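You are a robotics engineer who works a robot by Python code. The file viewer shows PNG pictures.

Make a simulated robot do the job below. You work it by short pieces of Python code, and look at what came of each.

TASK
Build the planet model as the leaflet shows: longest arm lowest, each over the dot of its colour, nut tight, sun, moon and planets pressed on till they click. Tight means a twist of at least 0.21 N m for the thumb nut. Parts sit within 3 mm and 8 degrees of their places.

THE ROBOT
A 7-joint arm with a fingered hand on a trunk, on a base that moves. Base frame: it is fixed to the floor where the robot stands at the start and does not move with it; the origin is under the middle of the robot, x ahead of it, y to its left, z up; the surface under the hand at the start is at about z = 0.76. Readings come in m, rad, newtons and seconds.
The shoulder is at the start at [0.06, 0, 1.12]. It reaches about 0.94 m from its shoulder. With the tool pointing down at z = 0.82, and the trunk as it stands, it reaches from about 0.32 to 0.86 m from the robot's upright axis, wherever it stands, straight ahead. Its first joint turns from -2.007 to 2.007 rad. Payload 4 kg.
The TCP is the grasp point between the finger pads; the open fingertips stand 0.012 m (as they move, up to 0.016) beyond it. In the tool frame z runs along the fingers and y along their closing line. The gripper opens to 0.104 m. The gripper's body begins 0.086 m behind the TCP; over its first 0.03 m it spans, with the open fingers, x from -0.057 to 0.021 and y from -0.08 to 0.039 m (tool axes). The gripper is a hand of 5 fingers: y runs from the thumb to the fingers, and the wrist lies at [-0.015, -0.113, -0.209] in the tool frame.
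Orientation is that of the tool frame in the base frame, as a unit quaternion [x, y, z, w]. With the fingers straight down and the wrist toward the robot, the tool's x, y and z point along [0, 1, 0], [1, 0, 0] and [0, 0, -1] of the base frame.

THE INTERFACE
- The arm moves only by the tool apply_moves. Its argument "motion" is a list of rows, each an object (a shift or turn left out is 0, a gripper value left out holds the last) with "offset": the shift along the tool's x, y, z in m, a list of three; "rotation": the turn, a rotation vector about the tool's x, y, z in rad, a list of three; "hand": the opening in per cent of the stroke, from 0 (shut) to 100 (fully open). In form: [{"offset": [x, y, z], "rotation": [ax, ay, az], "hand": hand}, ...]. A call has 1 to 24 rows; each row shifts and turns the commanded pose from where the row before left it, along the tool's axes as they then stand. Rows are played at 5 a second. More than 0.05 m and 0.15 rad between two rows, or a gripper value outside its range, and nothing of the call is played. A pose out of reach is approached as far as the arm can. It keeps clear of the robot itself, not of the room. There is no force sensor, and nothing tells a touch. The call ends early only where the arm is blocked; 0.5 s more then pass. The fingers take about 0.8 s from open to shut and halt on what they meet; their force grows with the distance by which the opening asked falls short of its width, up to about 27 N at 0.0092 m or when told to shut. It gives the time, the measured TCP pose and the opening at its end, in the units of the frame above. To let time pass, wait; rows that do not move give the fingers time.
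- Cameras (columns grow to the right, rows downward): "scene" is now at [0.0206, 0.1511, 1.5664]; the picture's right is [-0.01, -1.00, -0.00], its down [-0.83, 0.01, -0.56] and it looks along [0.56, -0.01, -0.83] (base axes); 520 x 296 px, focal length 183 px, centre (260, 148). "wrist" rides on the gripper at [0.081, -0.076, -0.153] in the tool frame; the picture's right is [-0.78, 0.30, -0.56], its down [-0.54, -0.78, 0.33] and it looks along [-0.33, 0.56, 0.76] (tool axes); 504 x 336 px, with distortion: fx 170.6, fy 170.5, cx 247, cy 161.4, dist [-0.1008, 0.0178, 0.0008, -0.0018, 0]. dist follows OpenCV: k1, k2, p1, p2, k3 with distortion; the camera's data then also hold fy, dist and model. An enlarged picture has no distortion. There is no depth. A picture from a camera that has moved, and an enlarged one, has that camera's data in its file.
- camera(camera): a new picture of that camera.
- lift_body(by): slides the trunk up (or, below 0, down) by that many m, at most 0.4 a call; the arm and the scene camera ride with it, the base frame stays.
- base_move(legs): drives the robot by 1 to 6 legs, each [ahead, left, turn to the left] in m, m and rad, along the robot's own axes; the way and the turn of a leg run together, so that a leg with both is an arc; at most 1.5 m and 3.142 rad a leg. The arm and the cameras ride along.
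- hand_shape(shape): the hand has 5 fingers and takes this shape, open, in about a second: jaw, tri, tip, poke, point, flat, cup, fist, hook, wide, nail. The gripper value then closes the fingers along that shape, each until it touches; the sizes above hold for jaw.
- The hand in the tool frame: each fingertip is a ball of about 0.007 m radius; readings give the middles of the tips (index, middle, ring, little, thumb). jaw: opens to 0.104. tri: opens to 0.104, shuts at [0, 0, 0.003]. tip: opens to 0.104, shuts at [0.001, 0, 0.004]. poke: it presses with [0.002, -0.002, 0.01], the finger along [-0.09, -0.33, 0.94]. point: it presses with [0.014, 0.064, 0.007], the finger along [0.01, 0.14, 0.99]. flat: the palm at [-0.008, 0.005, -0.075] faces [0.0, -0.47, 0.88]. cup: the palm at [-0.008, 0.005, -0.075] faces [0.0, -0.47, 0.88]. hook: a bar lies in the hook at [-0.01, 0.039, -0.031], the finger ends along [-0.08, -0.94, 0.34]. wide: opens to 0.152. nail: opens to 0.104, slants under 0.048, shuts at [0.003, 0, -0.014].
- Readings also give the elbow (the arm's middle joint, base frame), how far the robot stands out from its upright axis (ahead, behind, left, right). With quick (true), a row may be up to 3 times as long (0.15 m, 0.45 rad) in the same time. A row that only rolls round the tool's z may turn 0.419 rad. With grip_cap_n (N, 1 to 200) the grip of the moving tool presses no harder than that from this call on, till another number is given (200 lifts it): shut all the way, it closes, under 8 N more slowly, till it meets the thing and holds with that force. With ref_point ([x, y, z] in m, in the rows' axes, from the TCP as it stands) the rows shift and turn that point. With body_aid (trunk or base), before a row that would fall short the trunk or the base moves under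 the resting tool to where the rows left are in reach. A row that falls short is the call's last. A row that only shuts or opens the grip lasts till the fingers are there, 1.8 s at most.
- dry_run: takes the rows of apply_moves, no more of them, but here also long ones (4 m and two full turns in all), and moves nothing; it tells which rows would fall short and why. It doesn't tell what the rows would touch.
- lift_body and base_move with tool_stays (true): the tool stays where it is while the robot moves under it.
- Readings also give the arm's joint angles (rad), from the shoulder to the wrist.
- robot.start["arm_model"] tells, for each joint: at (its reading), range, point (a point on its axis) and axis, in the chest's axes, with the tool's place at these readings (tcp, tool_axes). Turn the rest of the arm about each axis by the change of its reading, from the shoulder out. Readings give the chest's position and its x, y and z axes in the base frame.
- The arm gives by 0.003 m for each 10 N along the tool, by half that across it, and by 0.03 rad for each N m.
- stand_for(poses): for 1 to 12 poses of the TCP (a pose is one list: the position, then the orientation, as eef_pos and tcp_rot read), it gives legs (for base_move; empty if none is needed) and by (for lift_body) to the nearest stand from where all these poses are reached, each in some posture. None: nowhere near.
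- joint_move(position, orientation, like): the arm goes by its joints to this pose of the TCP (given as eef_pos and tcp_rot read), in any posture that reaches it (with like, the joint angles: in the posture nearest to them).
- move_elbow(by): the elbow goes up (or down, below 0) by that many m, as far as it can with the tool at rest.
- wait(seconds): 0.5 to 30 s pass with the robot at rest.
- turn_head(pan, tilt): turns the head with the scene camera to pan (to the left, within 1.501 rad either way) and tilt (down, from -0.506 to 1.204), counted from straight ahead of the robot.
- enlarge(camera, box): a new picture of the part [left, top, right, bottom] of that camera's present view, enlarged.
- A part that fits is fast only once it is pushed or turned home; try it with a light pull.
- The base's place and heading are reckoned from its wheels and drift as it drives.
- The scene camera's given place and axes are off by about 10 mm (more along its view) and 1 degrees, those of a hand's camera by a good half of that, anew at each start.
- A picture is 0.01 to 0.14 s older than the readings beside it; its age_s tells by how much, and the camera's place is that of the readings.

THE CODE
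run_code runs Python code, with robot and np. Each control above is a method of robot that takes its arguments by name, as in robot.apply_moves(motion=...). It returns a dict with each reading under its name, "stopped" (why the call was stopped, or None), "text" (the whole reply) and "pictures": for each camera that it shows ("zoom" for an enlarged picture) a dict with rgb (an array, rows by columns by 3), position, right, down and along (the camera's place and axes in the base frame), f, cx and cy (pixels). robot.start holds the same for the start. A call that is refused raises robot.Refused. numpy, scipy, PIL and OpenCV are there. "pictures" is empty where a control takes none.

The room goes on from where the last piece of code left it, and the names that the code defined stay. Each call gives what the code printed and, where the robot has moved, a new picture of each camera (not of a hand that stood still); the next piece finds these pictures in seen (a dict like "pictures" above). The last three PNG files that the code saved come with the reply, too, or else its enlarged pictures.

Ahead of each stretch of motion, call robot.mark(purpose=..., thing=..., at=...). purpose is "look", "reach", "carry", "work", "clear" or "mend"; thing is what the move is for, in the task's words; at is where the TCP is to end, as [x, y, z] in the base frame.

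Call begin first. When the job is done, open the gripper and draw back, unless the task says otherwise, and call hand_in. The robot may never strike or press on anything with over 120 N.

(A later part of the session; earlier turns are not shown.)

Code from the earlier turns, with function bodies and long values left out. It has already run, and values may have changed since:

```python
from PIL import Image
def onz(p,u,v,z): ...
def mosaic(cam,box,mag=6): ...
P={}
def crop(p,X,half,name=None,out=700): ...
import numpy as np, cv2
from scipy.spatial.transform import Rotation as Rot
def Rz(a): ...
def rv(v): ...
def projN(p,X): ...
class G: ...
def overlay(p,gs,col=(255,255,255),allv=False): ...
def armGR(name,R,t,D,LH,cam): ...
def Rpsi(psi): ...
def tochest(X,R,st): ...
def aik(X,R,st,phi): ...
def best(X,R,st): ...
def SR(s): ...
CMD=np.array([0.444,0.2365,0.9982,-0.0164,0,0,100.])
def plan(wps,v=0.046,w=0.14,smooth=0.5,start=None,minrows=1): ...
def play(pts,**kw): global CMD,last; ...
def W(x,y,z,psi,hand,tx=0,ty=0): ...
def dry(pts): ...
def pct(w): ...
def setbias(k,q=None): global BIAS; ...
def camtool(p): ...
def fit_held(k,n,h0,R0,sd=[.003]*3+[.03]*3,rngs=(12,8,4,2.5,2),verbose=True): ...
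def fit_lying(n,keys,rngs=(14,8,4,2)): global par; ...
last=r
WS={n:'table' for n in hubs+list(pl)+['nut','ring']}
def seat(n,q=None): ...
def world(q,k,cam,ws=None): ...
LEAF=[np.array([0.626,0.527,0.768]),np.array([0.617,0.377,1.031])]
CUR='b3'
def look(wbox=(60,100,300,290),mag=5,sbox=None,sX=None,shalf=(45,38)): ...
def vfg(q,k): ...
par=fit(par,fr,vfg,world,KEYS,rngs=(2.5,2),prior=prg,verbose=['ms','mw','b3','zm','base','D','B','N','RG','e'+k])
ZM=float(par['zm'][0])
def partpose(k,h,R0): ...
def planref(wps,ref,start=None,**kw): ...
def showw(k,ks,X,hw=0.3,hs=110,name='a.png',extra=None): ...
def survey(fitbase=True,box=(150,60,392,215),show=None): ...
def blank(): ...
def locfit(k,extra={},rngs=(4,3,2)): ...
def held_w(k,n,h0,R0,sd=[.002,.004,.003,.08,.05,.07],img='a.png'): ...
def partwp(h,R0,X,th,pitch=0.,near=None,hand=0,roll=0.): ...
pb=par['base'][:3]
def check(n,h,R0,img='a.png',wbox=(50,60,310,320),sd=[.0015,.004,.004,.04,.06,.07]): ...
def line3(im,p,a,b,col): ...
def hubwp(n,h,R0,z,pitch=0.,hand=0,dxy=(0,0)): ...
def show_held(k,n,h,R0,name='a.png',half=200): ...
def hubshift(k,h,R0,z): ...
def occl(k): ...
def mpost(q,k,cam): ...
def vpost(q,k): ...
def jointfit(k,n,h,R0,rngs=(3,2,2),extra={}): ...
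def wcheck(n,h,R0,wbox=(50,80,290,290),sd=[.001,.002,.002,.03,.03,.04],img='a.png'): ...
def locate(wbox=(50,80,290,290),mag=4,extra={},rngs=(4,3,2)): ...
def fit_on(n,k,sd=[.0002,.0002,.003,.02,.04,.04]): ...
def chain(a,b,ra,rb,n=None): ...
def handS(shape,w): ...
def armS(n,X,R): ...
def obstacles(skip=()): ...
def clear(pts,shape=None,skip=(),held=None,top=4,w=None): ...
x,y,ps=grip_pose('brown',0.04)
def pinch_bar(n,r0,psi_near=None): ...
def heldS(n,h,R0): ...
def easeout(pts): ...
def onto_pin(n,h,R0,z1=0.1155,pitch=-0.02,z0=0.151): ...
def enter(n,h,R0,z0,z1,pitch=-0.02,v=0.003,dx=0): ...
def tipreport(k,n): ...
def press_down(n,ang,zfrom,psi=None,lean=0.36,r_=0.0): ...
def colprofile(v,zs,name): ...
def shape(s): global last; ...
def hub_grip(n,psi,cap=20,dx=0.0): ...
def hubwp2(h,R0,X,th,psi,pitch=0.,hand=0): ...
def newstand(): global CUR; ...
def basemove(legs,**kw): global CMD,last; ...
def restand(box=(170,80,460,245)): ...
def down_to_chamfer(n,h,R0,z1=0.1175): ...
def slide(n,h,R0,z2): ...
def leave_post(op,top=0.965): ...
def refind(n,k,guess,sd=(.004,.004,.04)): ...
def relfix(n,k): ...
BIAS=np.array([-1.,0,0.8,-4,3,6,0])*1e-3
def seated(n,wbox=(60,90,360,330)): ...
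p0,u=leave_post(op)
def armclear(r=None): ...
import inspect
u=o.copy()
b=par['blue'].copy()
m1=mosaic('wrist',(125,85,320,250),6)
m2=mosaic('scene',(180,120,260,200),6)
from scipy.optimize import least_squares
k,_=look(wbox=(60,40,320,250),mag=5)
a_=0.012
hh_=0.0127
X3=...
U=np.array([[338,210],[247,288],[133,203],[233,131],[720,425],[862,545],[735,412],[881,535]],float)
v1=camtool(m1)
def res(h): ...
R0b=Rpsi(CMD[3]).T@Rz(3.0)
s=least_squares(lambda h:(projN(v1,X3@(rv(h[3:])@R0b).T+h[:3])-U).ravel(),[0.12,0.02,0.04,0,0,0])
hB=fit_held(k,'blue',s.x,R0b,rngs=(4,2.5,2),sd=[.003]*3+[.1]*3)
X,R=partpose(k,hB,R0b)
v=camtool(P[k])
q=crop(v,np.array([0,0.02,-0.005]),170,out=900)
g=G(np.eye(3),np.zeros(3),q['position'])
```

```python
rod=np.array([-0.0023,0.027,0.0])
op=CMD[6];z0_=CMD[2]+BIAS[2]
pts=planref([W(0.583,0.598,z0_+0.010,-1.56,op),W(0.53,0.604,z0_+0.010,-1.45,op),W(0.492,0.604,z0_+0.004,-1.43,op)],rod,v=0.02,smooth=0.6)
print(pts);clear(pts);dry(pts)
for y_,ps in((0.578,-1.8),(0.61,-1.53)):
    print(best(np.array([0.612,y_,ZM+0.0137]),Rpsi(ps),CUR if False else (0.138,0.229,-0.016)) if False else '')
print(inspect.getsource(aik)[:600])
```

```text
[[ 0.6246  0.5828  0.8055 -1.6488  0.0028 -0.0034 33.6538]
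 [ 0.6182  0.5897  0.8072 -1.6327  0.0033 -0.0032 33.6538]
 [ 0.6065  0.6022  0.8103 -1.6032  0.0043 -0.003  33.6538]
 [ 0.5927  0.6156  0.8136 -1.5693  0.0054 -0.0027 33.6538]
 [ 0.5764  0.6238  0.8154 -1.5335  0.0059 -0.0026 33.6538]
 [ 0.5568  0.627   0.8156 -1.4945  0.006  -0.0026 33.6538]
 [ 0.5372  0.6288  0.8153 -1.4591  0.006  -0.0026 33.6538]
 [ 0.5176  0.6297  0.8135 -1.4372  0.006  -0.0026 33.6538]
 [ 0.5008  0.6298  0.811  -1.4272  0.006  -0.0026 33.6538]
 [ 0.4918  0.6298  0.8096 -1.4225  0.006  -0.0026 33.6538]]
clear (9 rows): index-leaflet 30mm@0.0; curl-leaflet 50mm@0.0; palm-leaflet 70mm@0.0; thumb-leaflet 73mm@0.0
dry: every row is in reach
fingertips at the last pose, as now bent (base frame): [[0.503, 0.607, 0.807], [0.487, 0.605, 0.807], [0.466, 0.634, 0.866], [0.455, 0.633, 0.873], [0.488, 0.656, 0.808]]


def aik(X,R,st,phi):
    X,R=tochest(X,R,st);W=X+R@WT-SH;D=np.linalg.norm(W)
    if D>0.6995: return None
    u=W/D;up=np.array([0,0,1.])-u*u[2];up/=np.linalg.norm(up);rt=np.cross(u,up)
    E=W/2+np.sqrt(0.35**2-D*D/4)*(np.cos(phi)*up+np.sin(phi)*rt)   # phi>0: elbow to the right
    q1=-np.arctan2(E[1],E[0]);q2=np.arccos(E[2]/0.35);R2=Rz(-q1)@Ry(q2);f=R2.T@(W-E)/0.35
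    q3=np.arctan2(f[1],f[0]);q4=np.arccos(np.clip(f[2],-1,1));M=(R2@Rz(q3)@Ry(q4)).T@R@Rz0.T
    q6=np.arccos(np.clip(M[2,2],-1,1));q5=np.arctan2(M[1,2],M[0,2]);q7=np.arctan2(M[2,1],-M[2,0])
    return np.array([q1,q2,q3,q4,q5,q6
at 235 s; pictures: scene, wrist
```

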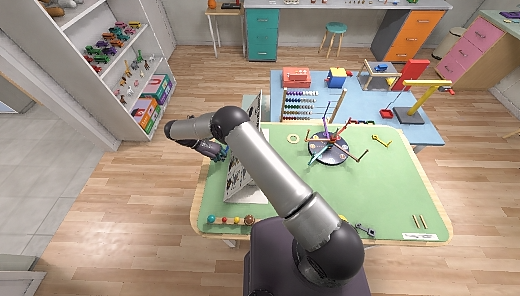

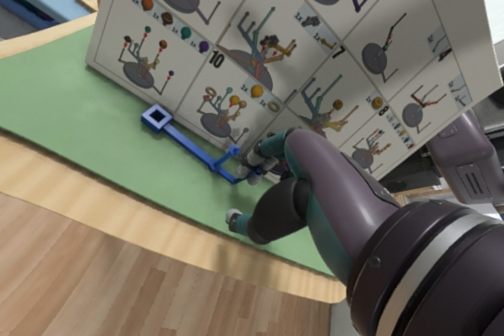

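```python
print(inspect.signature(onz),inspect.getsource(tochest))
v=vfg(par,k)
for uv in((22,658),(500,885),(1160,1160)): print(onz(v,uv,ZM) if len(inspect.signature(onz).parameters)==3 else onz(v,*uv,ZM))
for y_,ps in((0.578,-1.8),(0.61,-1.53)):
    print(best(np.array([0.612,y_,ZM+0.0137]),Rpsi(ps),(0.138,0.229,-0.016,0)))
blank()
```

```text
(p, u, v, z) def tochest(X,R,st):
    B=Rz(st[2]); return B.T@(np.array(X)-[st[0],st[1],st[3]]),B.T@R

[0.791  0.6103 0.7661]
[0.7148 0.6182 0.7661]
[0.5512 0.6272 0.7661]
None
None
at 235 s; pictures: a.png
```

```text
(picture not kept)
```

```python
pts=planref([W(0.583,0.592,z0_+0.010,-1.60,op),W(0.53,0.598,z0_+0.010,-1.57,op),W(0.492,0.598,z0_+0.003,-1.56,op)],rod,v=0.02,smooth=0.6)
clear(pts)
robot.mark(purpose='mend',thing='blue arm',at=list(pts[-1][:3]))
play(pts)
k,_=look(wbox=(60,40,320,250),mag=5)
hB=held_w(k,'blue',hB,R0b,sd=[.003,.012,.006,.12,.08,.1])
X,R=partpose(k,hB,R0b);print('hub',X,'over mat',X[2]-ZM,'euler',Rot.from_matrix(R).as_euler('ZYX'));print('rod foot',X+R@[.122,0,0],'tool coords foot/flange',hB[:3]+rv(hB[3:])@R0b@[.122,0,0],hB[:3]+rv(hB[3:])@R0b@[.122,0,.055])
v=vfg(par,k)
Image.fromarray(overlay(v,[armGR('blue',R,X,par['D'],par['LHblue'],v['position'])])).save('a.png')
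```

```text
clear (9 rows): index-leaflet 30mm@0.0; curl-leaflet 50mm@0.0; palm-leaflet 70mm@0.0; thumb-leaflet 73mm@0.0
t 238.1 rows 9 meas-cmd mm [ 0.5  0.9 -1.2] mrad [-4. -2.  5.] w 0.0364 q [-0.84, 1.213, 0.433, 1.164, -0.675, 1.501, 2.967] ["joints allow a turn about the tool's z of: [0.873, -6.283]"] 
n {'w61': 146} med|r| 0.46
  h [ 0.119   0.0399  0.0422 -0.0116 -0.0023  0.0304] sd [0.0001 0.0001 0.0002 0.0038 0.003  0.0019]
hub [0.6156 0.5882 0.767 ] over mat 0.0009523881062468709 euler [ 3.06   -0.0021  0.0108]
rod foot [0.494  0.5981 0.7673] tool coords foot/flange [-0.0025  0.0285  0.042 ] [-0.0023  0.0278 -0.0129]
at 242 s; pictures: scene, wrist, a.png
```

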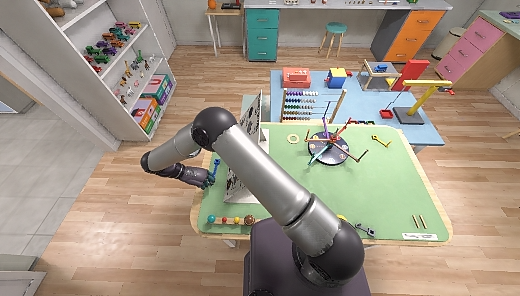

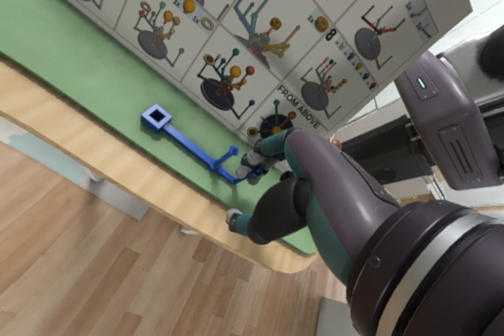

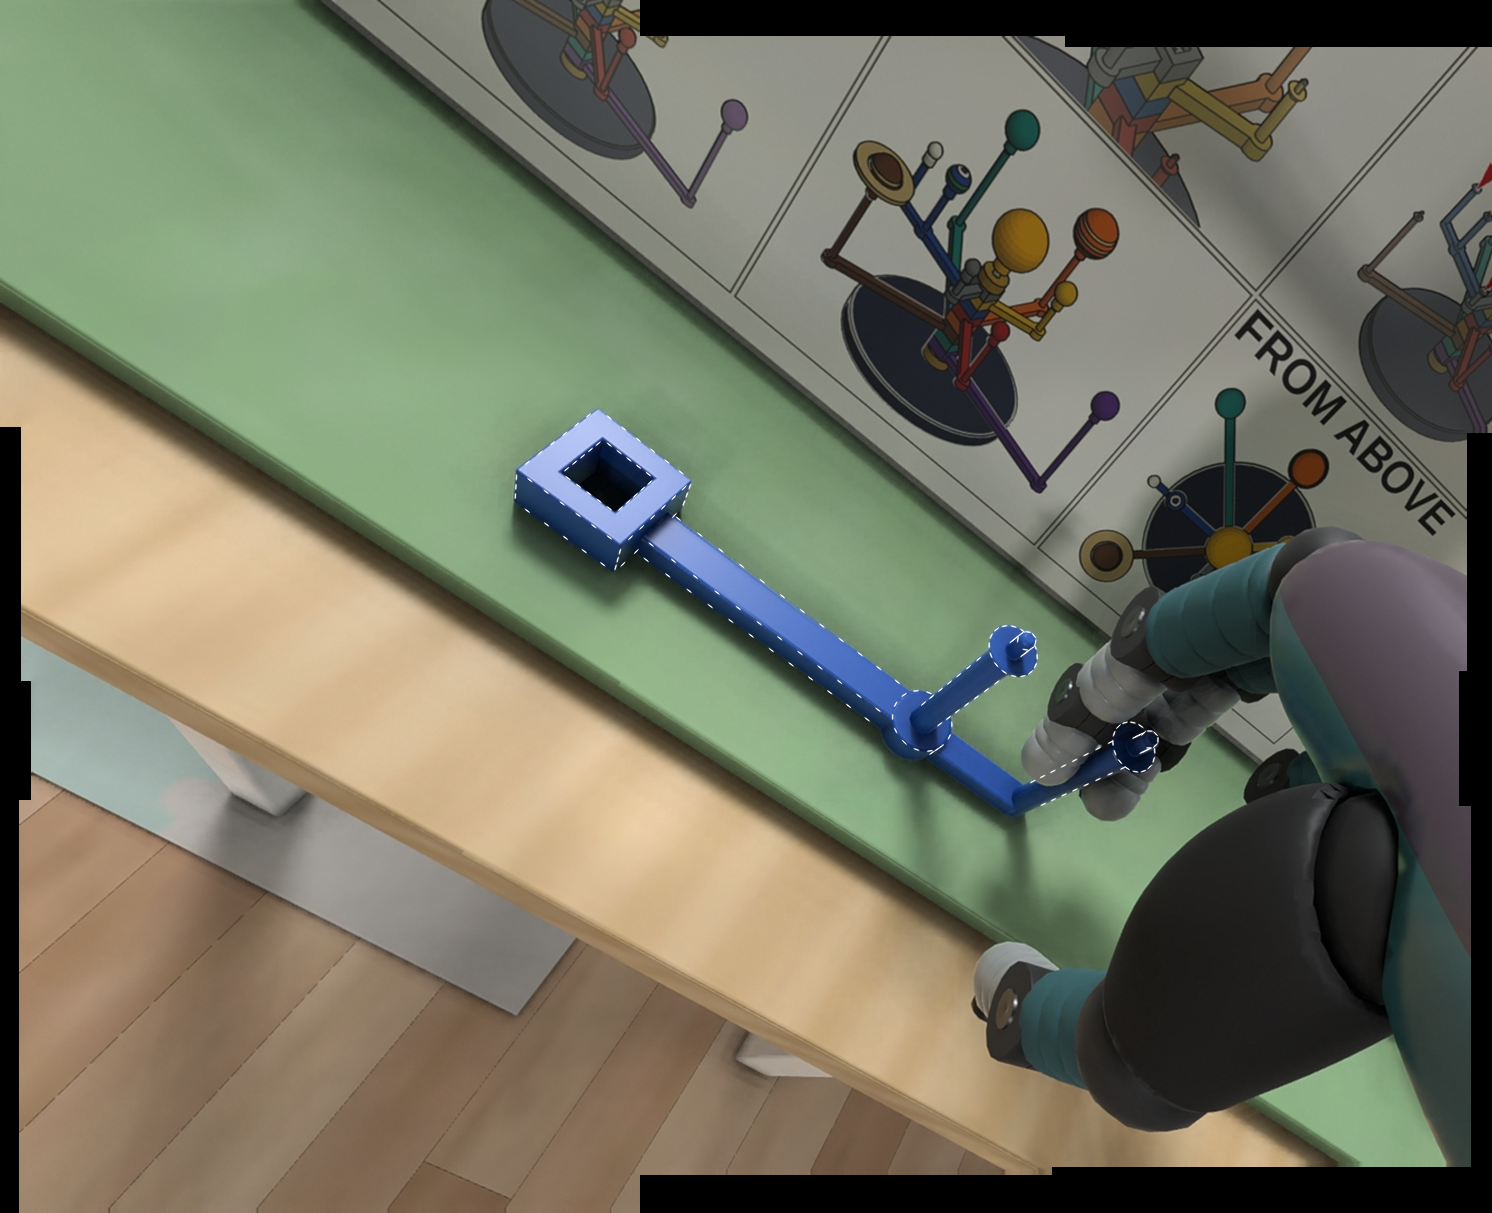

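```python
s=CMD.copy();d=SR(CMD)@[0,0.016,0];s[:2]+=d[:2];s[2]-=0.023
pts=plan([s],v=0.005,smooth=0);clear(pts)
robot.mark(purpose='mend',thing='blue arm',at=list(s[:3]))
play(pts)
k,_=look(wbox=(60,40,320,250),mag=5)
h0=hB+[0,-0.012,-0.023,0,0,0]
hB=held_w(k,'blue',h0,R0b,sd=[.003,.008,.003,.2,.05,.08])
X,R=partpose(k,hB,R0b);print('hub',X,'over mat',X[2]-ZM,'euler',Rot.from_matrix(R).as_euler('ZYX'));print('rod foot',X+R@[.122,0,0],'tool coords foot/flange',hB[:3]+rv(hB[3:])@R0b@[.122,0,0],hB[:3]+rv(hB[3:])@R0b@[.122,0,.055]);print(last['fingertips'])
v=vfg(par,k)
Image.fromarray(overlay(v,[armGR('blue',R,X,par['D'],par['LHblue'],v['position'])])).save('a.png')
```

```text
clear (6 rows): index-leaflet 36mm@6.0; curl-leaflet 51mm@6.0; palm-leaflet 75mm@6.0; thumb-leaflet 84mm@6.0
t 243.6 rows 6 meas-cmd mm [-0.5  1.   2.4] mrad [-4. -2.  5.] w 0.037 q [-0.867, 1.208, 0.337, 1.215, -0.616, 1.414, 2.943] ["joints allow a turn about the tool's z of: [1.047, -6.283]"] 
n {'w62': 143} med|r| 0.31
  h [ 0.1205  0.0251  0.0203 -0.0032 -0.0006  0.0428] sd [0.0001 0.0001 0.0001 0.0031 0.0025 0.0016]
hub [0.6176 0.5866 0.7666] over mat 0.0004938620983834241 euler [ 3.0477 -0.001   0.0011]
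rod foot [0.4962 0.598  0.7667] tool coords foot/flange [-0.0008  0.0122  0.0202] [-0.0007  0.012  -0.0348]
[[0.008, 0.0246, 0.0033], [-0.0088, 0.0235, 0.0027], [-0.0243, -0.0066, -0.0546], [-0.0362, -0.008, -0.0619], [0.0007, -0.0263, 0.003]]
at 244 s; pictures: scene, wrist, a.png
```

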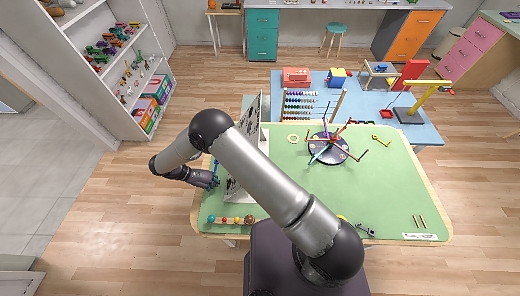

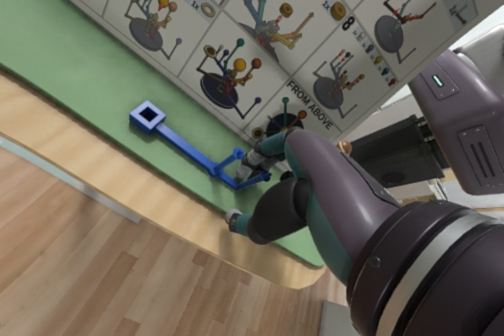

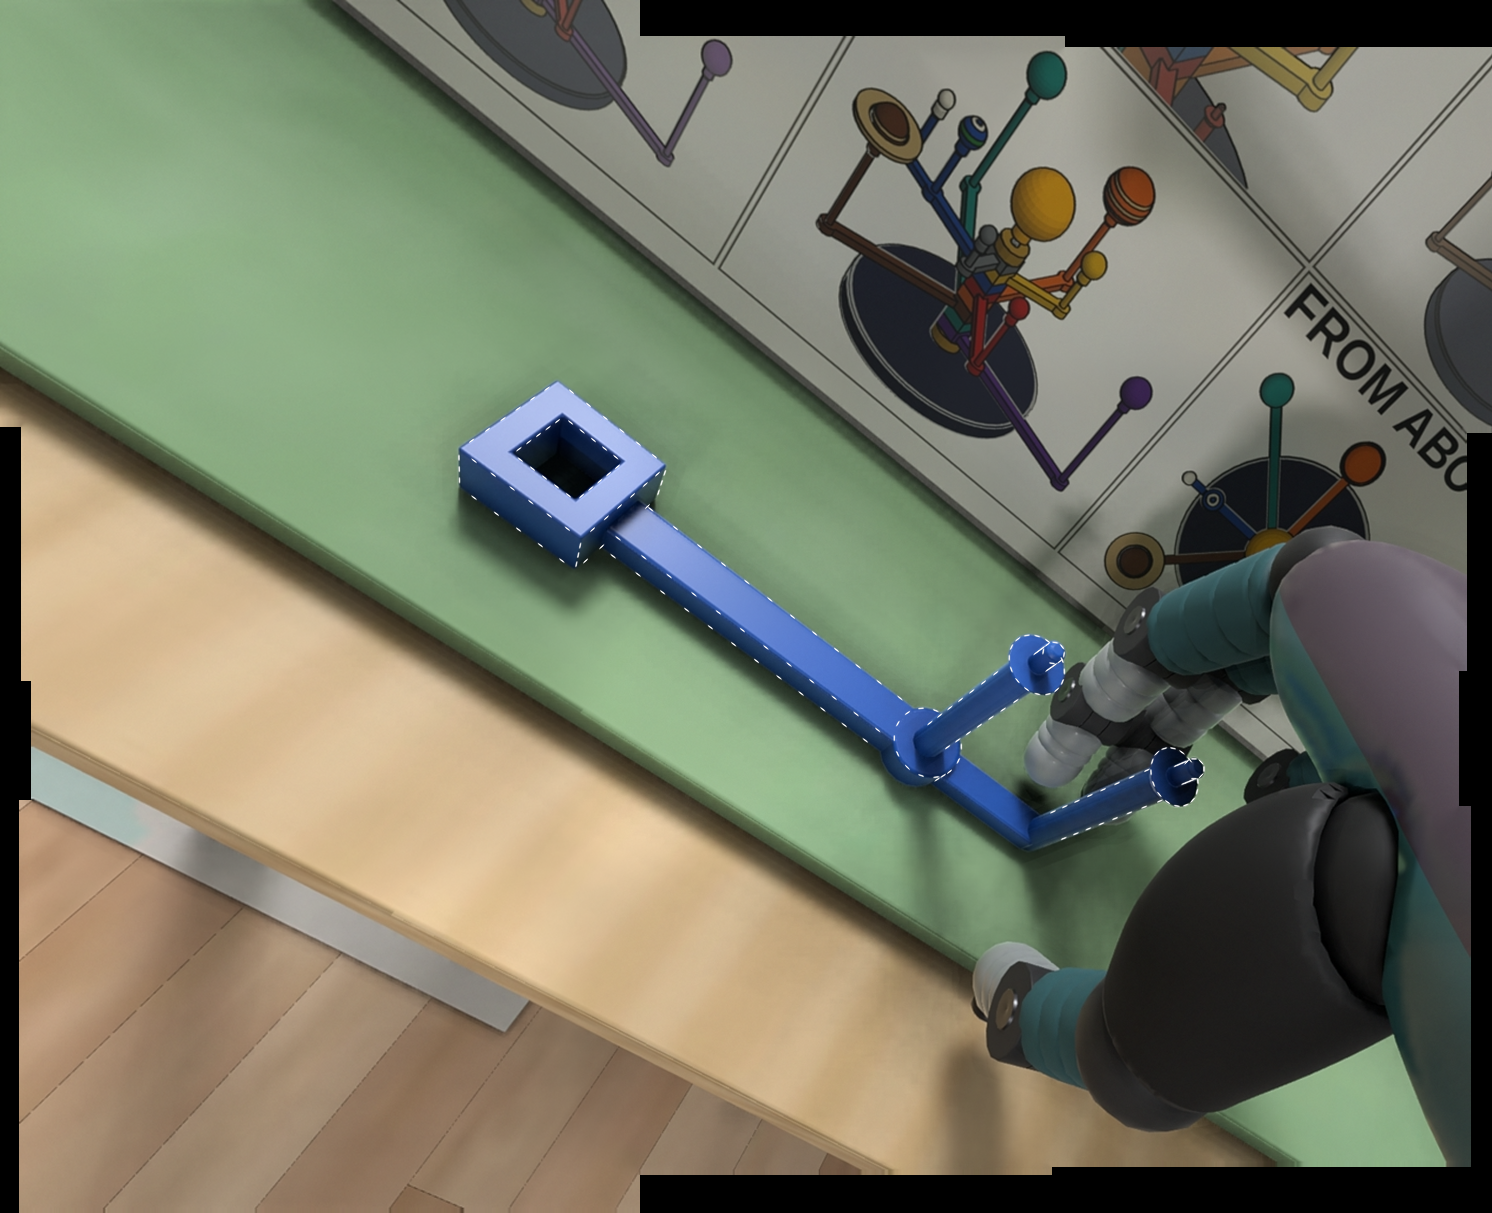

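```python
WS['blue']='table';th=Rot.from_matrix(R).as_euler('ZYX')[0];par['blue']=np.array([X[0],X[1],ZM,th,0,0]);P[k]['ws']=dict(WS)
setbias(k);BIAS[:3]=[-0.001,0.0012,0.0008]
bx_,by_=X[:2];psb=th-1.5*np.pi;f_=X+R@[.122,0,0]
pts=plan([W(f_[0],f_[1],ZM+0.028,psb,op),W(f_[0]+0.003,f_[1],ZM+0.056,psb,op),W(bx_-0.01,by_+0.001,ZM+0.056,psb,op),W(bx_,by_,ZM+0.04,psb,op)],v=0.024,smooth=0.35)
print(pts);c=clear(pts,top=5);dry(pts)
if c>0.001:
    robot.mark(purpose='reach',thing='blue arm',at=[bx_,by_,ZM+0.0137])
    play(pts);armclear()
    k,_=look(wbox=(120,110,330,300),mag=5)
    b=par['blue'].copy()
    refind('blue',k,(b[0],b[1],b[3]));relfix('blue',k);print(par['blue'],par['blue']-b)
    showw(k,None,par['blue'][:3]+[-0.03,0,0.01],hw=0.45)
```

```text
BIAS mm [1.1 2.4 1.3] mrad [-5.9 -3.8  3. ]
[[ 0.4957  0.6078  0.7856 -1.5525  0.006  -0.0026 33.6538]
 [ 0.497   0.5998  0.7933 -1.6304  0.0044 -0.0029 33.6538]
 [ 0.5002  0.5968  0.8133 -1.6587  0.0038 -0.003  33.6538]
 [ 0.5171  0.5952  0.8212 -1.6588  0.0038 -0.003  33.6538]
 [ 0.5409  0.5929  0.8213 -1.6588  0.0038 -0.003  33.6538]
 [ 0.5648  0.5906  0.8213 -1.6588  0.0038 -0.003  33.6538]
 [ 0.5887  0.5883  0.8212 -1.6588  0.0038 -0.003  33.6538]
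 [ 0.6099  0.5863  0.8165 -1.6588  0.0038 -0.003  33.6538]
 [ 0.6186  0.5854  0.8053 -1.6588  0.0038 -0.003  33.6538]]
clear (8 rows): index-blue 5mm@0.0; thumb-blue 11mm@3.7; curl-blue 14mm@0.0; index-leaflet 31mm@8.0; palm-blue 32mm@0.0
dry: every row is in reach
fingertips at the last pose, as now bent (base frame): [[0.624, 0.56, 0.802], [0.608, 0.563, 0.803], [0.594, 0.595, 0.861], [0.584, 0.597, 0.868], [0.621, 0.612, 0.803]]
t 245.7 rows 8 meas-cmd mm [0.1 1.6 0.1] mrad [-2. -2.  5.] w 0.037 q [-0.801, 1.299, 0.131, 0.883, -0.48, 1.534, 2.681] ["joints allow a turn about the tool's z of: [0.524, -6.283]"] 
arm clear leaflet 93 mm swivel right 7 deg
n {'w63': 71} med|r| 0.38
  blue [0.6155 0.5871 0.7661 3.0457 0.     0.    ] sd [0.0001 0.0001 0.0012]
BIAS mm [-0.2  3.4 -0.2] mrad [-4.7 -3.9  7.3]
[0.6156 0.5872 0.7661 3.0465 0.     0.    ] [-0.002   0.0006  0.     -0.0012  0.      0.    ]
at 246 s; pictures: scene, wrist, a.png
```

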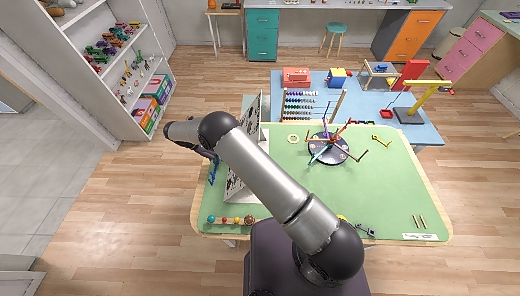

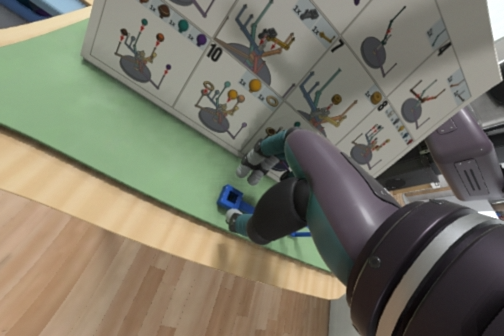

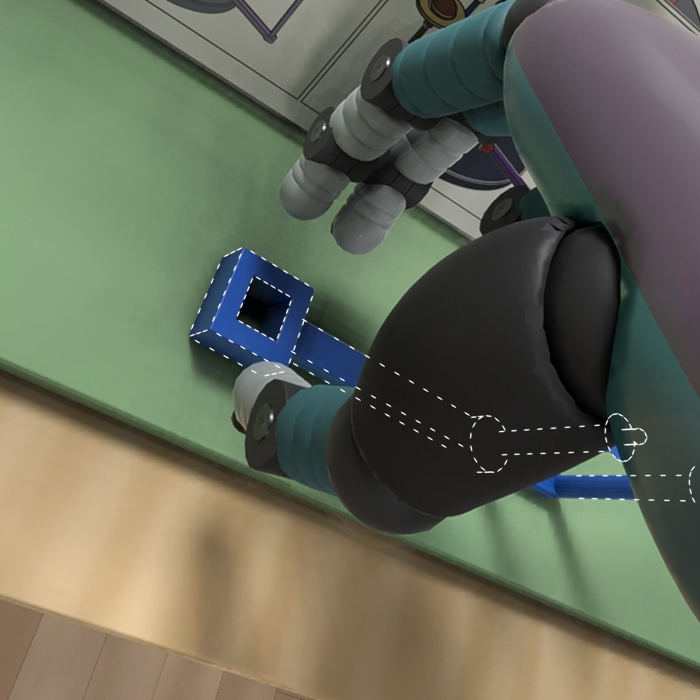

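```python
def hub_grip(n,psi,cap=20,dx=0.0):
    x,y=par[n][:2]+(Rpsi(psi)@[dx,0,0])[:2];hand=CMD[6]
    pts=plan([W(x,y,ZM+0.027,psi,hand),W(x,y,ZM+0.0137,psi,hand)],v=0.012)
    g=pts[-1].copy();g[6]=0
    r=play(np.vstack([pts,g]),grip_cap_n=cap);print(r['fingertips']);WS[n]='hand'
    assert 0.013<r['gripper_width']<0.027
    return Rpsi(psi).T@Rz(par[n][3])
BIAS[:3]=[-0.0004,0.0026,0.0003]
n='blue';psb=par[n][3]-1.5*np.pi
R0=hub_grip(n,psb)
k,_=look(wbox=(120,110,330,300),mag=5)
h=held_w(k,n,np.array([0,0,0.0137,0,0,0]),R0,sd=[.002,.002,.002,.04,.04,.04]);print(h)
```

```text
t 247.7 rows 5 meas-cmd mm [-0.   2.5  1.3] mrad [2. 0. 9.] w 0.0242 q [-0.805, 1.344, 0.124, 0.869, -0.478, 1.499, 2.691] ["joints allow a turn about the tool's z of: [0.524, -1.745]"] 
[[0.008, 0.0166, 0.0039], [-0.0083, 0.0168, 0.0027], [-0.0243, -0.0066, -0.0546], [-0.0362, -0.008, -0.0619], [-0.0007, -0.0214, 0.003]]
n {'w64': 47} med|r| 0.28
  h [-0.0003 -0.0003  0.0136  0.0027 -0.     -0.0095] sd [0.0006 0.0006 0.001  0.0176 0.0136 0.0091]
[-0.0003 -0.0003  0.0136  0.0027 -0.     -0.0095]
at 251 s; pictures: scene, wrist, a.png
```

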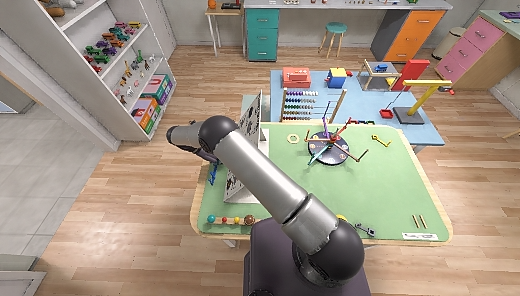

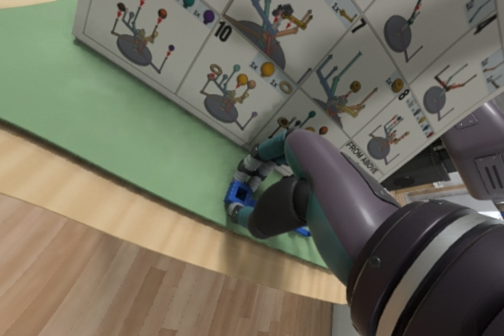

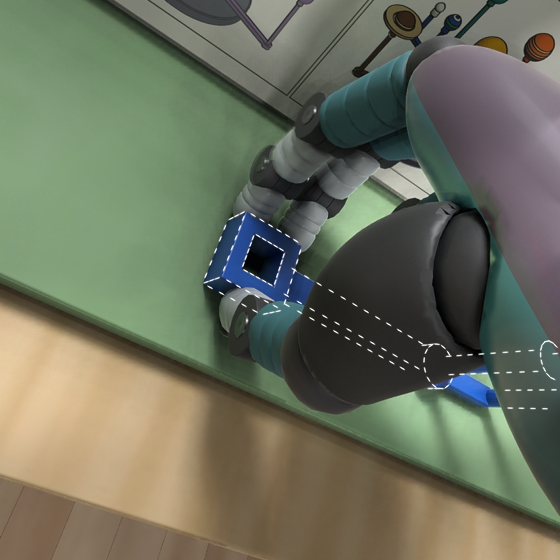

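```python
last=robot.wait(seconds=0.5);print(last['gripper_width'],last['fingertips'])
psi_t=CMD[3]+(seat(n)[3]-par[n][3]);print(psi_t,np.degrees(psi_t))
x0,y0=par[n][:2]
tgt=hubwp(n,h,R0,0.165);tgt[:3]-=SR(tgt)@h[:3];print(tgt)
wps=[W(x0,y0,ZM+0.06,psb,0),W(x0+0.005,y0-0.005,0.99,psb,0),W(0.63,0.47,1.095,psb,0),W(0.645,0.27,1.09,-1.64,0),W(tgt[0]-0.005,tgt[1]+0.03,1.02,tgt[3],0),tgt]
pts=plan(wps,v=0.046,smooth=0.7);clear(pts,held=heldS(n,h,R0),w=0.02,top=6);dry(pts)
```

```text
0.0178 [[0.0088, 0.0148, 0.0036], [-0.0091, 0.0153, 0.003], [-0.0251, -0.0036, -0.0658], [-0.0356, -0.0057, -0.0713], [-0.0004, -0.0179, 0.0024]]
-1.6253680702754447 -93.12673058210598
[ 0.6853  0.0208  0.9625 -1.6349  0.0012 -0.0071  0.    ]
clear (21 rows): HELD-post 9mm@21.0; thumb-post 24mm@21.0; index-post 25mm@21.0; index-leaflet 25mm@0.0; HELD-leaflet 33mm@11.0; curl-leaflet 38mm@0.0
dry: every row is in reach
fingertips at the last pose, as now bent (base frame): [[0.692, 0.006, 0.959], [0.674, 0.007, 0.96], [0.66, 0.027, 1.029], [0.649, 0.03, 1.034], [0.686, 0.039, 0.96]]
at 257 s; pictures: scene, wrist
```

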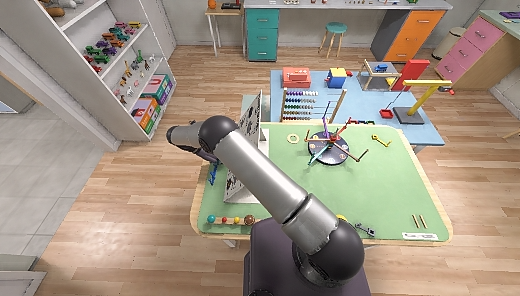

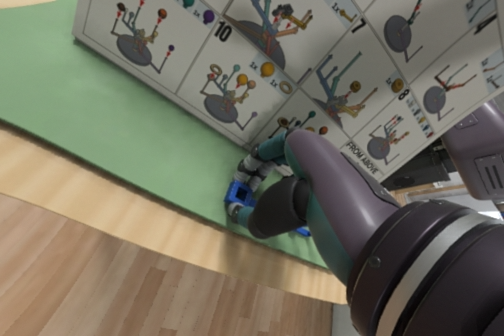

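```python
robot.mark(purpose='carry',thing='blue arm',at=[float(pb[0]),float(pb[1]),float(seat(n)[2]+0.0137)])
play(pts);armclear()
k,h=wcheck(n,h,R0,wbox=(60,110,330,320))
```

```text
t 262.4 rows 21 meas-cmd mm [-1.4  1.6  0.6] mrad [ 0. -3.  7.] w 0.0178 q [0.086, 0.668, -0.14, 1.6, -0.723, 0.918, 1.897] ["joints allow a turn about the tool's z of: [1.92, -4.538]"] 
arm clear leaflet 202 mm swivel right -4 deg
n {'w65': 38} med|r| 0.33
  h [-0.0001 -0.0005  0.0135  0.0005  0.0283 -0.0107] sd [0.0006 0.0006 0.001  0.0203 0.014  0.0104]
h [-0.     -0.0006  0.0134  0.0009  0.0294 -0.0106]
BIAS mm [3.  2.1 0.9] mrad [ 0.  -3.7  8.3]
hub in arm axes: off mm [-3.57  0.08] over disk 165.8 (seat 77.7) roll,pitch(+=far end down),yaw mrad [ 2. 28.  6.]
at 262 s; pictures: scene, wrist, a.png
```

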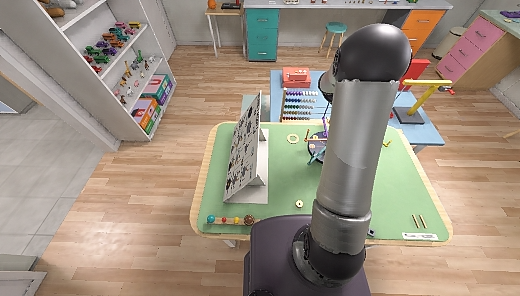

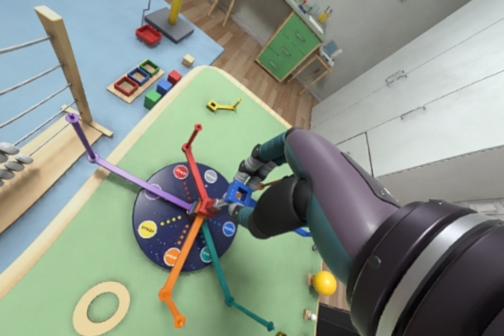

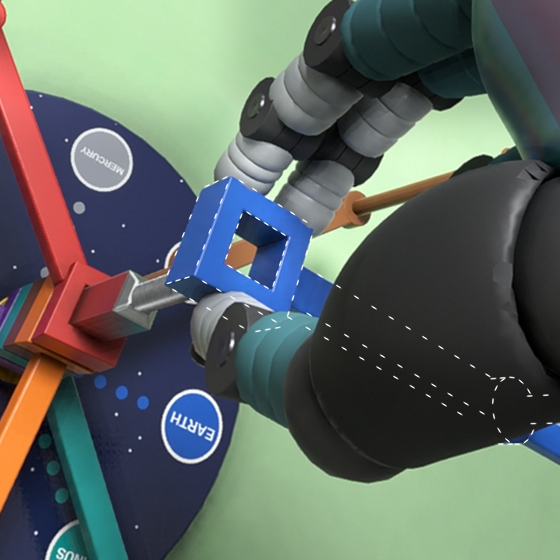

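```python
BIAS[:3]=[0.0026,0.0021,0.0006]
onto_pin(n,h,R0,z1=0.1175,pitch=0,z0=0.152)
k,h=wcheck(n,h,R0,wbox=(60,110,330,320))
```

```text
t 264.8 rows 9 meas-cmd mm [-0.9  0.2  1.6] mrad [-0.  0.  3.] w 0.0178 q [0.075, 0.766, -0.159, 1.597, -0.73, 0.862, 1.944] ["joints allow a turn about the tool's z of: [1.92, -4.712]"] 
n {'w66': 37} med|r| 0.33
  h [ 0.0002 -0.0009  0.0126 -0.003   0.0245 -0.0074] sd [0.0006 0.0007 0.0011 0.0233 0.0153 0.0118]
h [ 0.0002 -0.0008  0.0127 -0.0014  0.0278 -0.0096]
BIAS mm [3.2 1.2 2.4] mrad [-1.6 -1.7  4. ]
hub in arm axes: off mm [-0.92  0.66] over disk 119.9 (seat 77.7) roll,pitch(+=far end down),yaw mrad [ 0.  3. -3.]
at 265 s; pictures: scene, wrist, a.png
```

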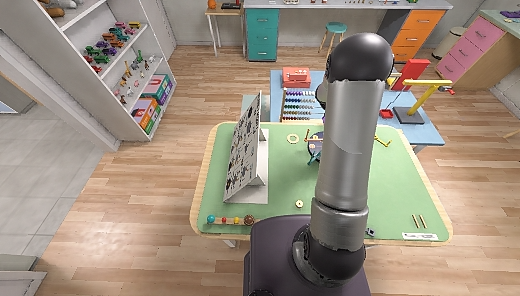

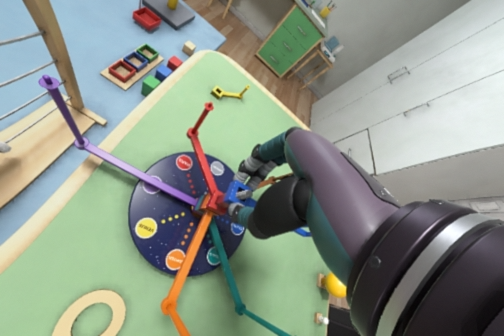

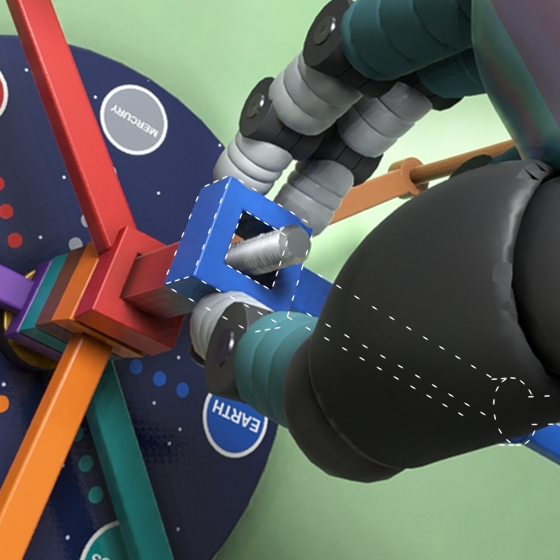

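```python
BIAS[2]=0.0014;BIAS[:2]=[0.0030,0.0014]
b0=BIAS.copy()
ok=slide(n,h,R0,seat(n)[2]-par['base'][2]-0.002)
if ok: k=seated(n)
```

```text
t 266.4 rows 5 meas-cmd mm [-1.8  0.7  0. ] mrad [-3. -0.  0.] w 0.016 q [0.084, 0.792, -0.143, 1.6, -0.756, 0.846, 1.983] ["joints allow a turn about the tool's z of: [1.92, -1.222]"] 
clear (5 rows): thumb-red -1mm@5.0; index-red 2mm@5.0; thumb-orange 10mm@5.0; index-orange 11mm@5.0
t 268.5 rows 5 meas-cmd mm [-0.2  1.1  3.8] mrad [-3. -0. -2.] w 0.0157 q [0.073, 0.852, -0.161, 1.597, -0.768, 0.798, 2.023] ["joints allow a turn about the tool's z of: [1.92, -6.283]"] 
BIAS mm [3.9 1.4 3.7] mrad [-2.7 -4.9  1.8]
bias change [ 0.9  0.   2.3 -1.2 -3.2 -2.2  0. ]
blue off seat mm [ 0.  -0.1 -0.1] yaw,roll,pitch mrad [-4. 11. 11.]
at 269 s; pictures: scene, wrist, a.png
```

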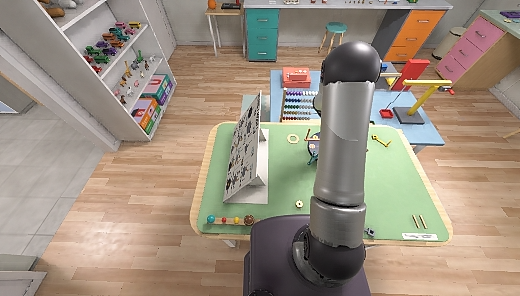

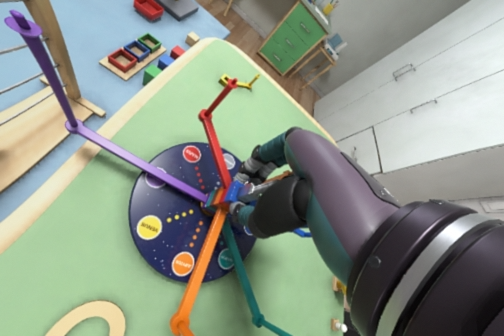

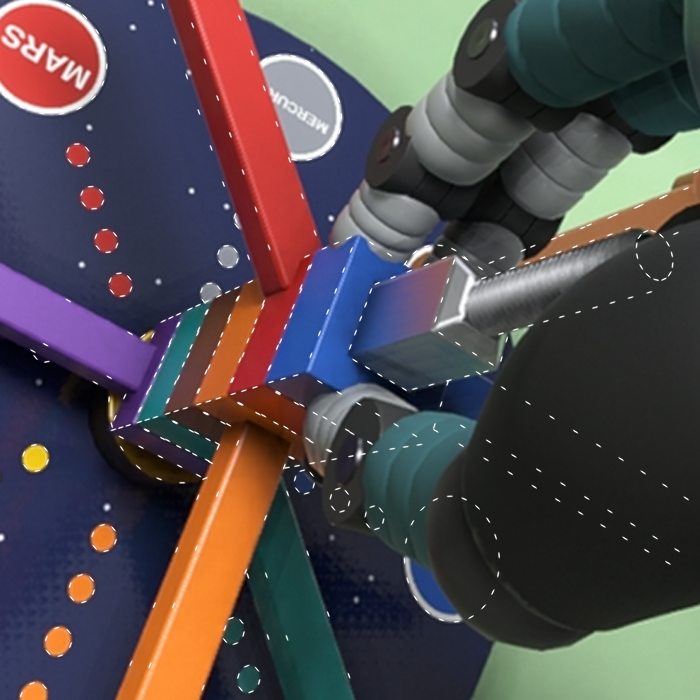

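```python
ks,q=survey(fitbase=False,box=(280,110,440,200))
par['e'+ks]=q['e'+ks]
b=par['yellow'].copy();fit_lying('yellow',[ks],rngs=(5,3,2));print(par['yellow']-b)
showw(None,ks,par['yellow'][:3],hs=110)
n='yellow';x,y=par[n][:2];psy=par[n][3]+0.75*np.pi;print(np.degrees(psy))
op=pct(0.036)
p0,u=leave_post(op,top=0.972)
mid=W(0.72,-0.12,0.965,(CMD[3]+psy)/2,op)
pts=np.vstack([p0,plan([u,mid,W(x,y,ZM+0.11,psy,op),W(x,y,ZM+0.04,psy,op)],start=p0[-1],smooth=0.5)[1:]])
clear(pts,top=7);dry(pts);print(pts)
```

```text
e [ 0.  -0.6  0.5  1.3 -0.5 -0.3] base moved mm/mrad [0. 0. 0.]
n {'s68': 80} med|r| 0.08
  yellow [ 0.7457 -0.2449  0.7666 -2.4784  0.      0.    ] sd [0.0009 0.0011 0.023 ]
[ 0.     -0.0001  0.     -0.0001  0.      0.    ]
Traceback (most recent call last):
  File "code122", line 5, in <module>
    showw(None,ks,par['yellow'][:3],hs=110)
    ~~~~~^^^^^^^^^^^^^^^^^^^^^^^^^^^^^^^^^^
  File "code49", line 14, in showw
    for kk,half in((k,P[k]['f']*hw),(ks,hs)):
                      ~^^^
KeyError: None
at 269 s; pictures: 1099_zoom.png, 1100_zoom.png, 1101_zoom.png
```

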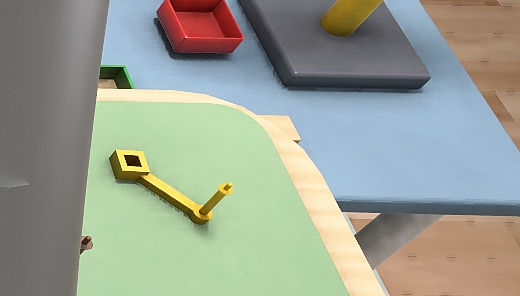

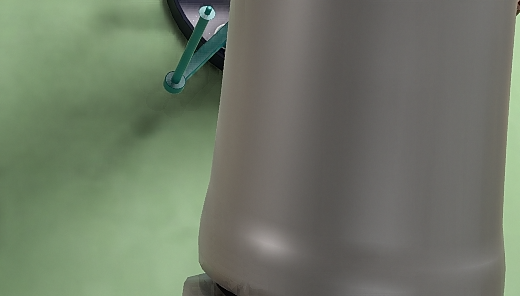

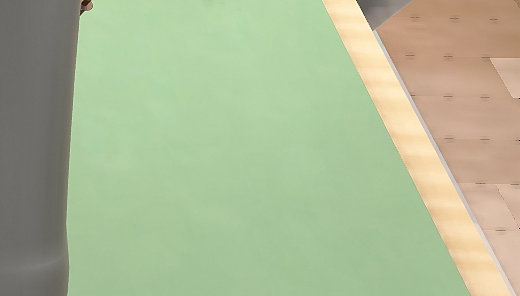

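```python
n='yellow';x,y=par[n][:2];psy=par[n][3]+0.75*np.pi;print(np.degrees(psy))
op=pct(0.036)
p0,u=leave_post(op,top=0.972)
mid=W(0.72,-0.12,0.965,(CMD[3]+psy)/2,op)
pts=np.vstack([p0,plan([u,mid,W(x,y,ZM+0.11,psy,op),W(x,y,ZM+0.04,psy,op)],start=p0[-1],smooth=0.5)[1:]])
clear(pts,top=7);dry(pts);print(pts);blank()
```

```text
-7.003537168165532
clear (17 rows): thumb-blue -16mm@0.0; index-blue -10mm@0.0; thumb-post -9mm@0.0; thumb-red -7mm@0.0; index-red -4mm@0.0; index-post -3mm@0.0; thumb-orange 6mm@0.0
dry: every row is in reach
fingertips at the last pose, as now bent (base frame): [[0.755, -0.239, 0.802], [0.753, -0.257, 0.802], [0.734, -0.27, 0.871], [0.731, -0.281, 0.876], [0.724, -0.244, 0.802]]
[[ 0.6817  0.0214  0.8713 -1.6381  0.0049  0.0236  0.    ]
 [ 0.6817  0.0214  0.8713 -1.6381  0.0049  0.0236 34.6154]
 [ 0.6817  0.0214  0.8955 -1.6381  0.0049  0.0236 34.6154]
 [ 0.6818  0.021   0.9368 -1.6357  0.0049  0.0235 34.6154]
 [ 0.684   0.012   0.9658 -1.5881  0.0047  0.0218 34.6154]
 [ 0.6897 -0.0108  0.969  -1.467   0.0042  0.0174 34.6154]
 [ 0.696  -0.0365  0.9678 -1.33    0.0036  0.0124 34.6154]
 [ 0.7023 -0.0618  0.9665 -1.1957  0.003   0.0075 34.6154]
 [ 0.7086 -0.0875  0.9652 -1.0586  0.0024  0.0025 34.6154]
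 [ 0.7147 -0.1126  0.9629 -0.9243  0.0019 -0.002  34.6154]
 [ 0.7201 -0.1364  0.9525 -0.7871  0.0017 -0.0039 34.6154]
 [ 0.7247 -0.1591  0.9368 -0.6499  0.0017 -0.004  34.6154]
 [ 0.7293 -0.1812  0.921  -0.5155  0.0017 -0.004  34.6154]
 [ 0.7339 -0.2038  0.9049 -0.3783  0.0017 -0.004  34.6154]
 [ 0.7384 -0.2258  0.8889 -0.245   0.0017 -0.004  34.6154]
 [ 0.7419 -0.2428  0.8656 -0.1422  0.0017 -0.004  34.6154]
 [ 0.7426 -0.2462  0.828  -0.1211  0.0017 -0.004  34.6154]
 [ 0.7427 -0.2463  0.8047 -0.1207  0.0017 -0.004  34.6154]]
at 269 s; pictures: scene, wrist, a.png
```

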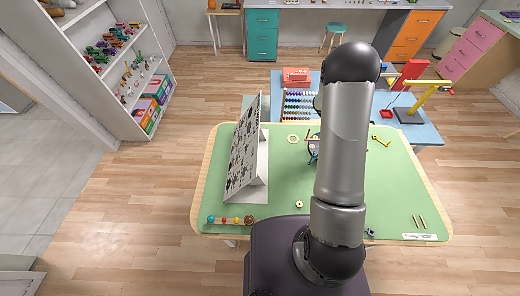

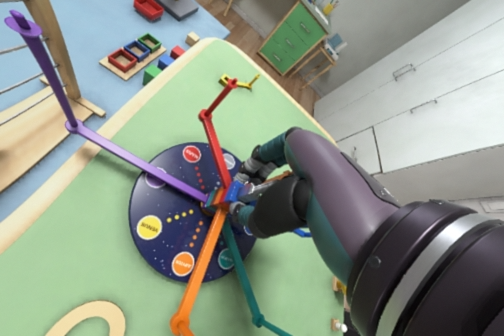

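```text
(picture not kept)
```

```python
c=clear(pts[1:],top=6)
if c>0.001:
    robot.mark(purpose='clear',thing='blue arm',at=list(pts[4][:3]))
    # one flowing path: release, rise, swing over
    robot.mark(purpose='reach',thing='yellow arm',at=[float(x),float(y),ZM+0.0137])
    play(pts);armclear()
    k,_=look(wbox=(120,110,330,300),mag=5)
    b=par[n].copy()
    refind(n,k,(b[0],b[1],b[3]));relfix(n,k);print(par[n],par[n]-b)
    showw(k,None,par[n][:3]+[0,0,0.01],hw=0.45)
```

```text
clear (16 rows): thumb-blue 2mm@0.0; index-blue 5mm@0.0; thumb-red 6mm@0.0; index-red 7mm@0.0; thumb-post 9mm@0.0; index-post 12mm@1.0
t 274.3 rows 17 meas-cmd mm [-1.4  1.5  2.9] mrad [-1. -3.  8.] w 0.0373 q [1.15, 1.506, 0.956, 0.782, -0.684, 0.627, -0.618] ["joints allow a turn about the tool's z of: [1.92, -0.349]"] 
arm clear brown 134 mm swivel right 57 deg
n {'w69': 123} med|r| 0.58
  yellow [ 0.7404 -0.2439  0.7661 -2.4741  0.      0.    ] sd [0.0001 0.0001 0.0015]
BIAS mm [-4.8  2.2  2.7] mrad [-3.2 -3.5  6.9]
[ 0.7403 -0.2437  0.7661 -2.4739  0.      0.    ] [-0.0054  0.0012 -0.0005  0.0046  0.      0.    ]
at 274 s; pictures: scene, wrist, a.png
```

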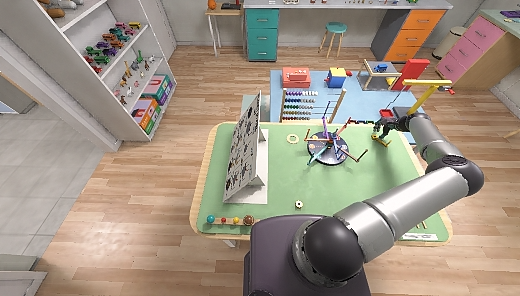

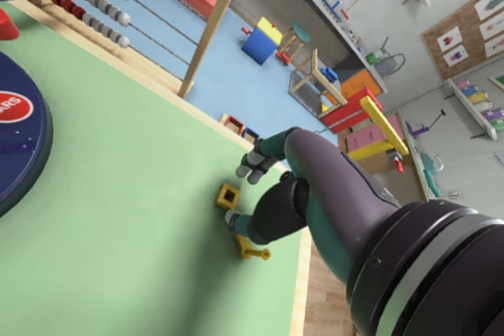

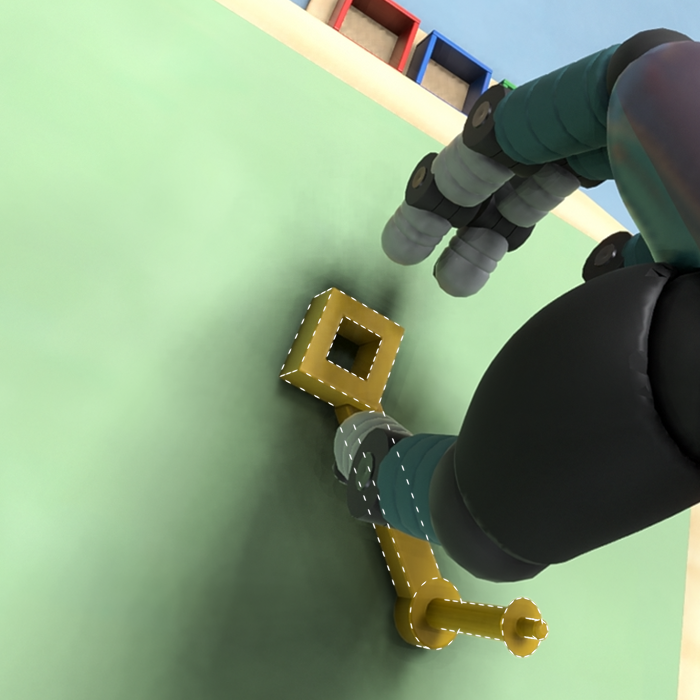

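```python
BIAS[:3]=[-0.0044,0.0017,0.0016]
psy=par[n][3]+0.75*np.pi
R0=hub_grip(n,psy)
k,_=look(wbox=(120,110,330,300),mag=5)
h=held_w(k,n,np.array([0,0,0.0137,0,0,0]),R0,sd=[.002,.002,.002,.04,.04,.04]);print(h)
BIASy=BIAS.copy();BIAS[:]=[0.002,0.001,0.0012,-0.002,-0.002,0.002,0]
psi_t=psy+(seat(n)[3]-par[n][3])-2*np.pi;print(np.degrees(psi_t))
tgt=hubwp2(h,R0,par['base'][:3]+[0,0,0.165],seat(n)[3],psi_t);tgt[:3]-=SR(tgt)@h[:3];print(tgt)
u=CMD.copy();u[2]+=0.05
wps=[u,W(0.72,-0.19,0.965,psy-0.6,0),W(0.69,-0.08,0.99,psy-1.7,0),W(tgt[0],tgt[1]-0.01,0.99,tgt[3]+0.3,0),tgt]
pts=plan(wps,v=0.046,w=0.145,smooth=0.7);clear(pts,held=heldS(n,h,R0),w=0.02,top=6);dry(pts)
```

```text
t 276.9 rows 5 meas-cmd mm [-2.3  0.8  2.9] mrad [-2. -2.  5.] w 0.0192 q [1.14, 1.573, 0.99, 0.735, -0.714, 0.623, -0.649] ["joints allow a turn about the tool's z of: [1.92, -0.349]"] 
[[0.0095, 0.0154, 0.0038], [-0.0084, 0.0155, 0.0024], [-0.0251, -0.0075, -0.0589], [-0.0368, -0.0079, -0.0651], [-0.0001, -0.0184, 0.0027]]
n {'w70': 108} med|r| 0.55
  h [ 0.0005 -0.0003  0.0145  0.0015 -0.0048 -0.0587] sd [0.0002 0.0001 0.0002 0.0035 0.0067 0.0033]
[ 0.0005 -0.0003  0.0145  0.0015 -0.0048 -0.0587]
-183.39505314648324
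[ 0.6825  0.0232  0.9625 -3.2575 -0.0027 -0.0001  0.    ]
clear (25 rows): HELD-post 9mm@25.0; thumb-post 25mm@25.0; index-post 26mm@25.0; HELD-blue 58mm@25.0; curl-post 68mm@25.0; index-blue 69mm@25.0
dry: every row is in reach
fingertips at the last pose, as now bent (base frame): [[0.666, 0.016, 0.959], [0.669, 0.034, 0.96], [0.69, 0.049, 1.029], [0.693, 0.06, 1.033], [0.7, 0.02, 0.96]]
at 283 s; pictures: scene, wrist, a.png
```

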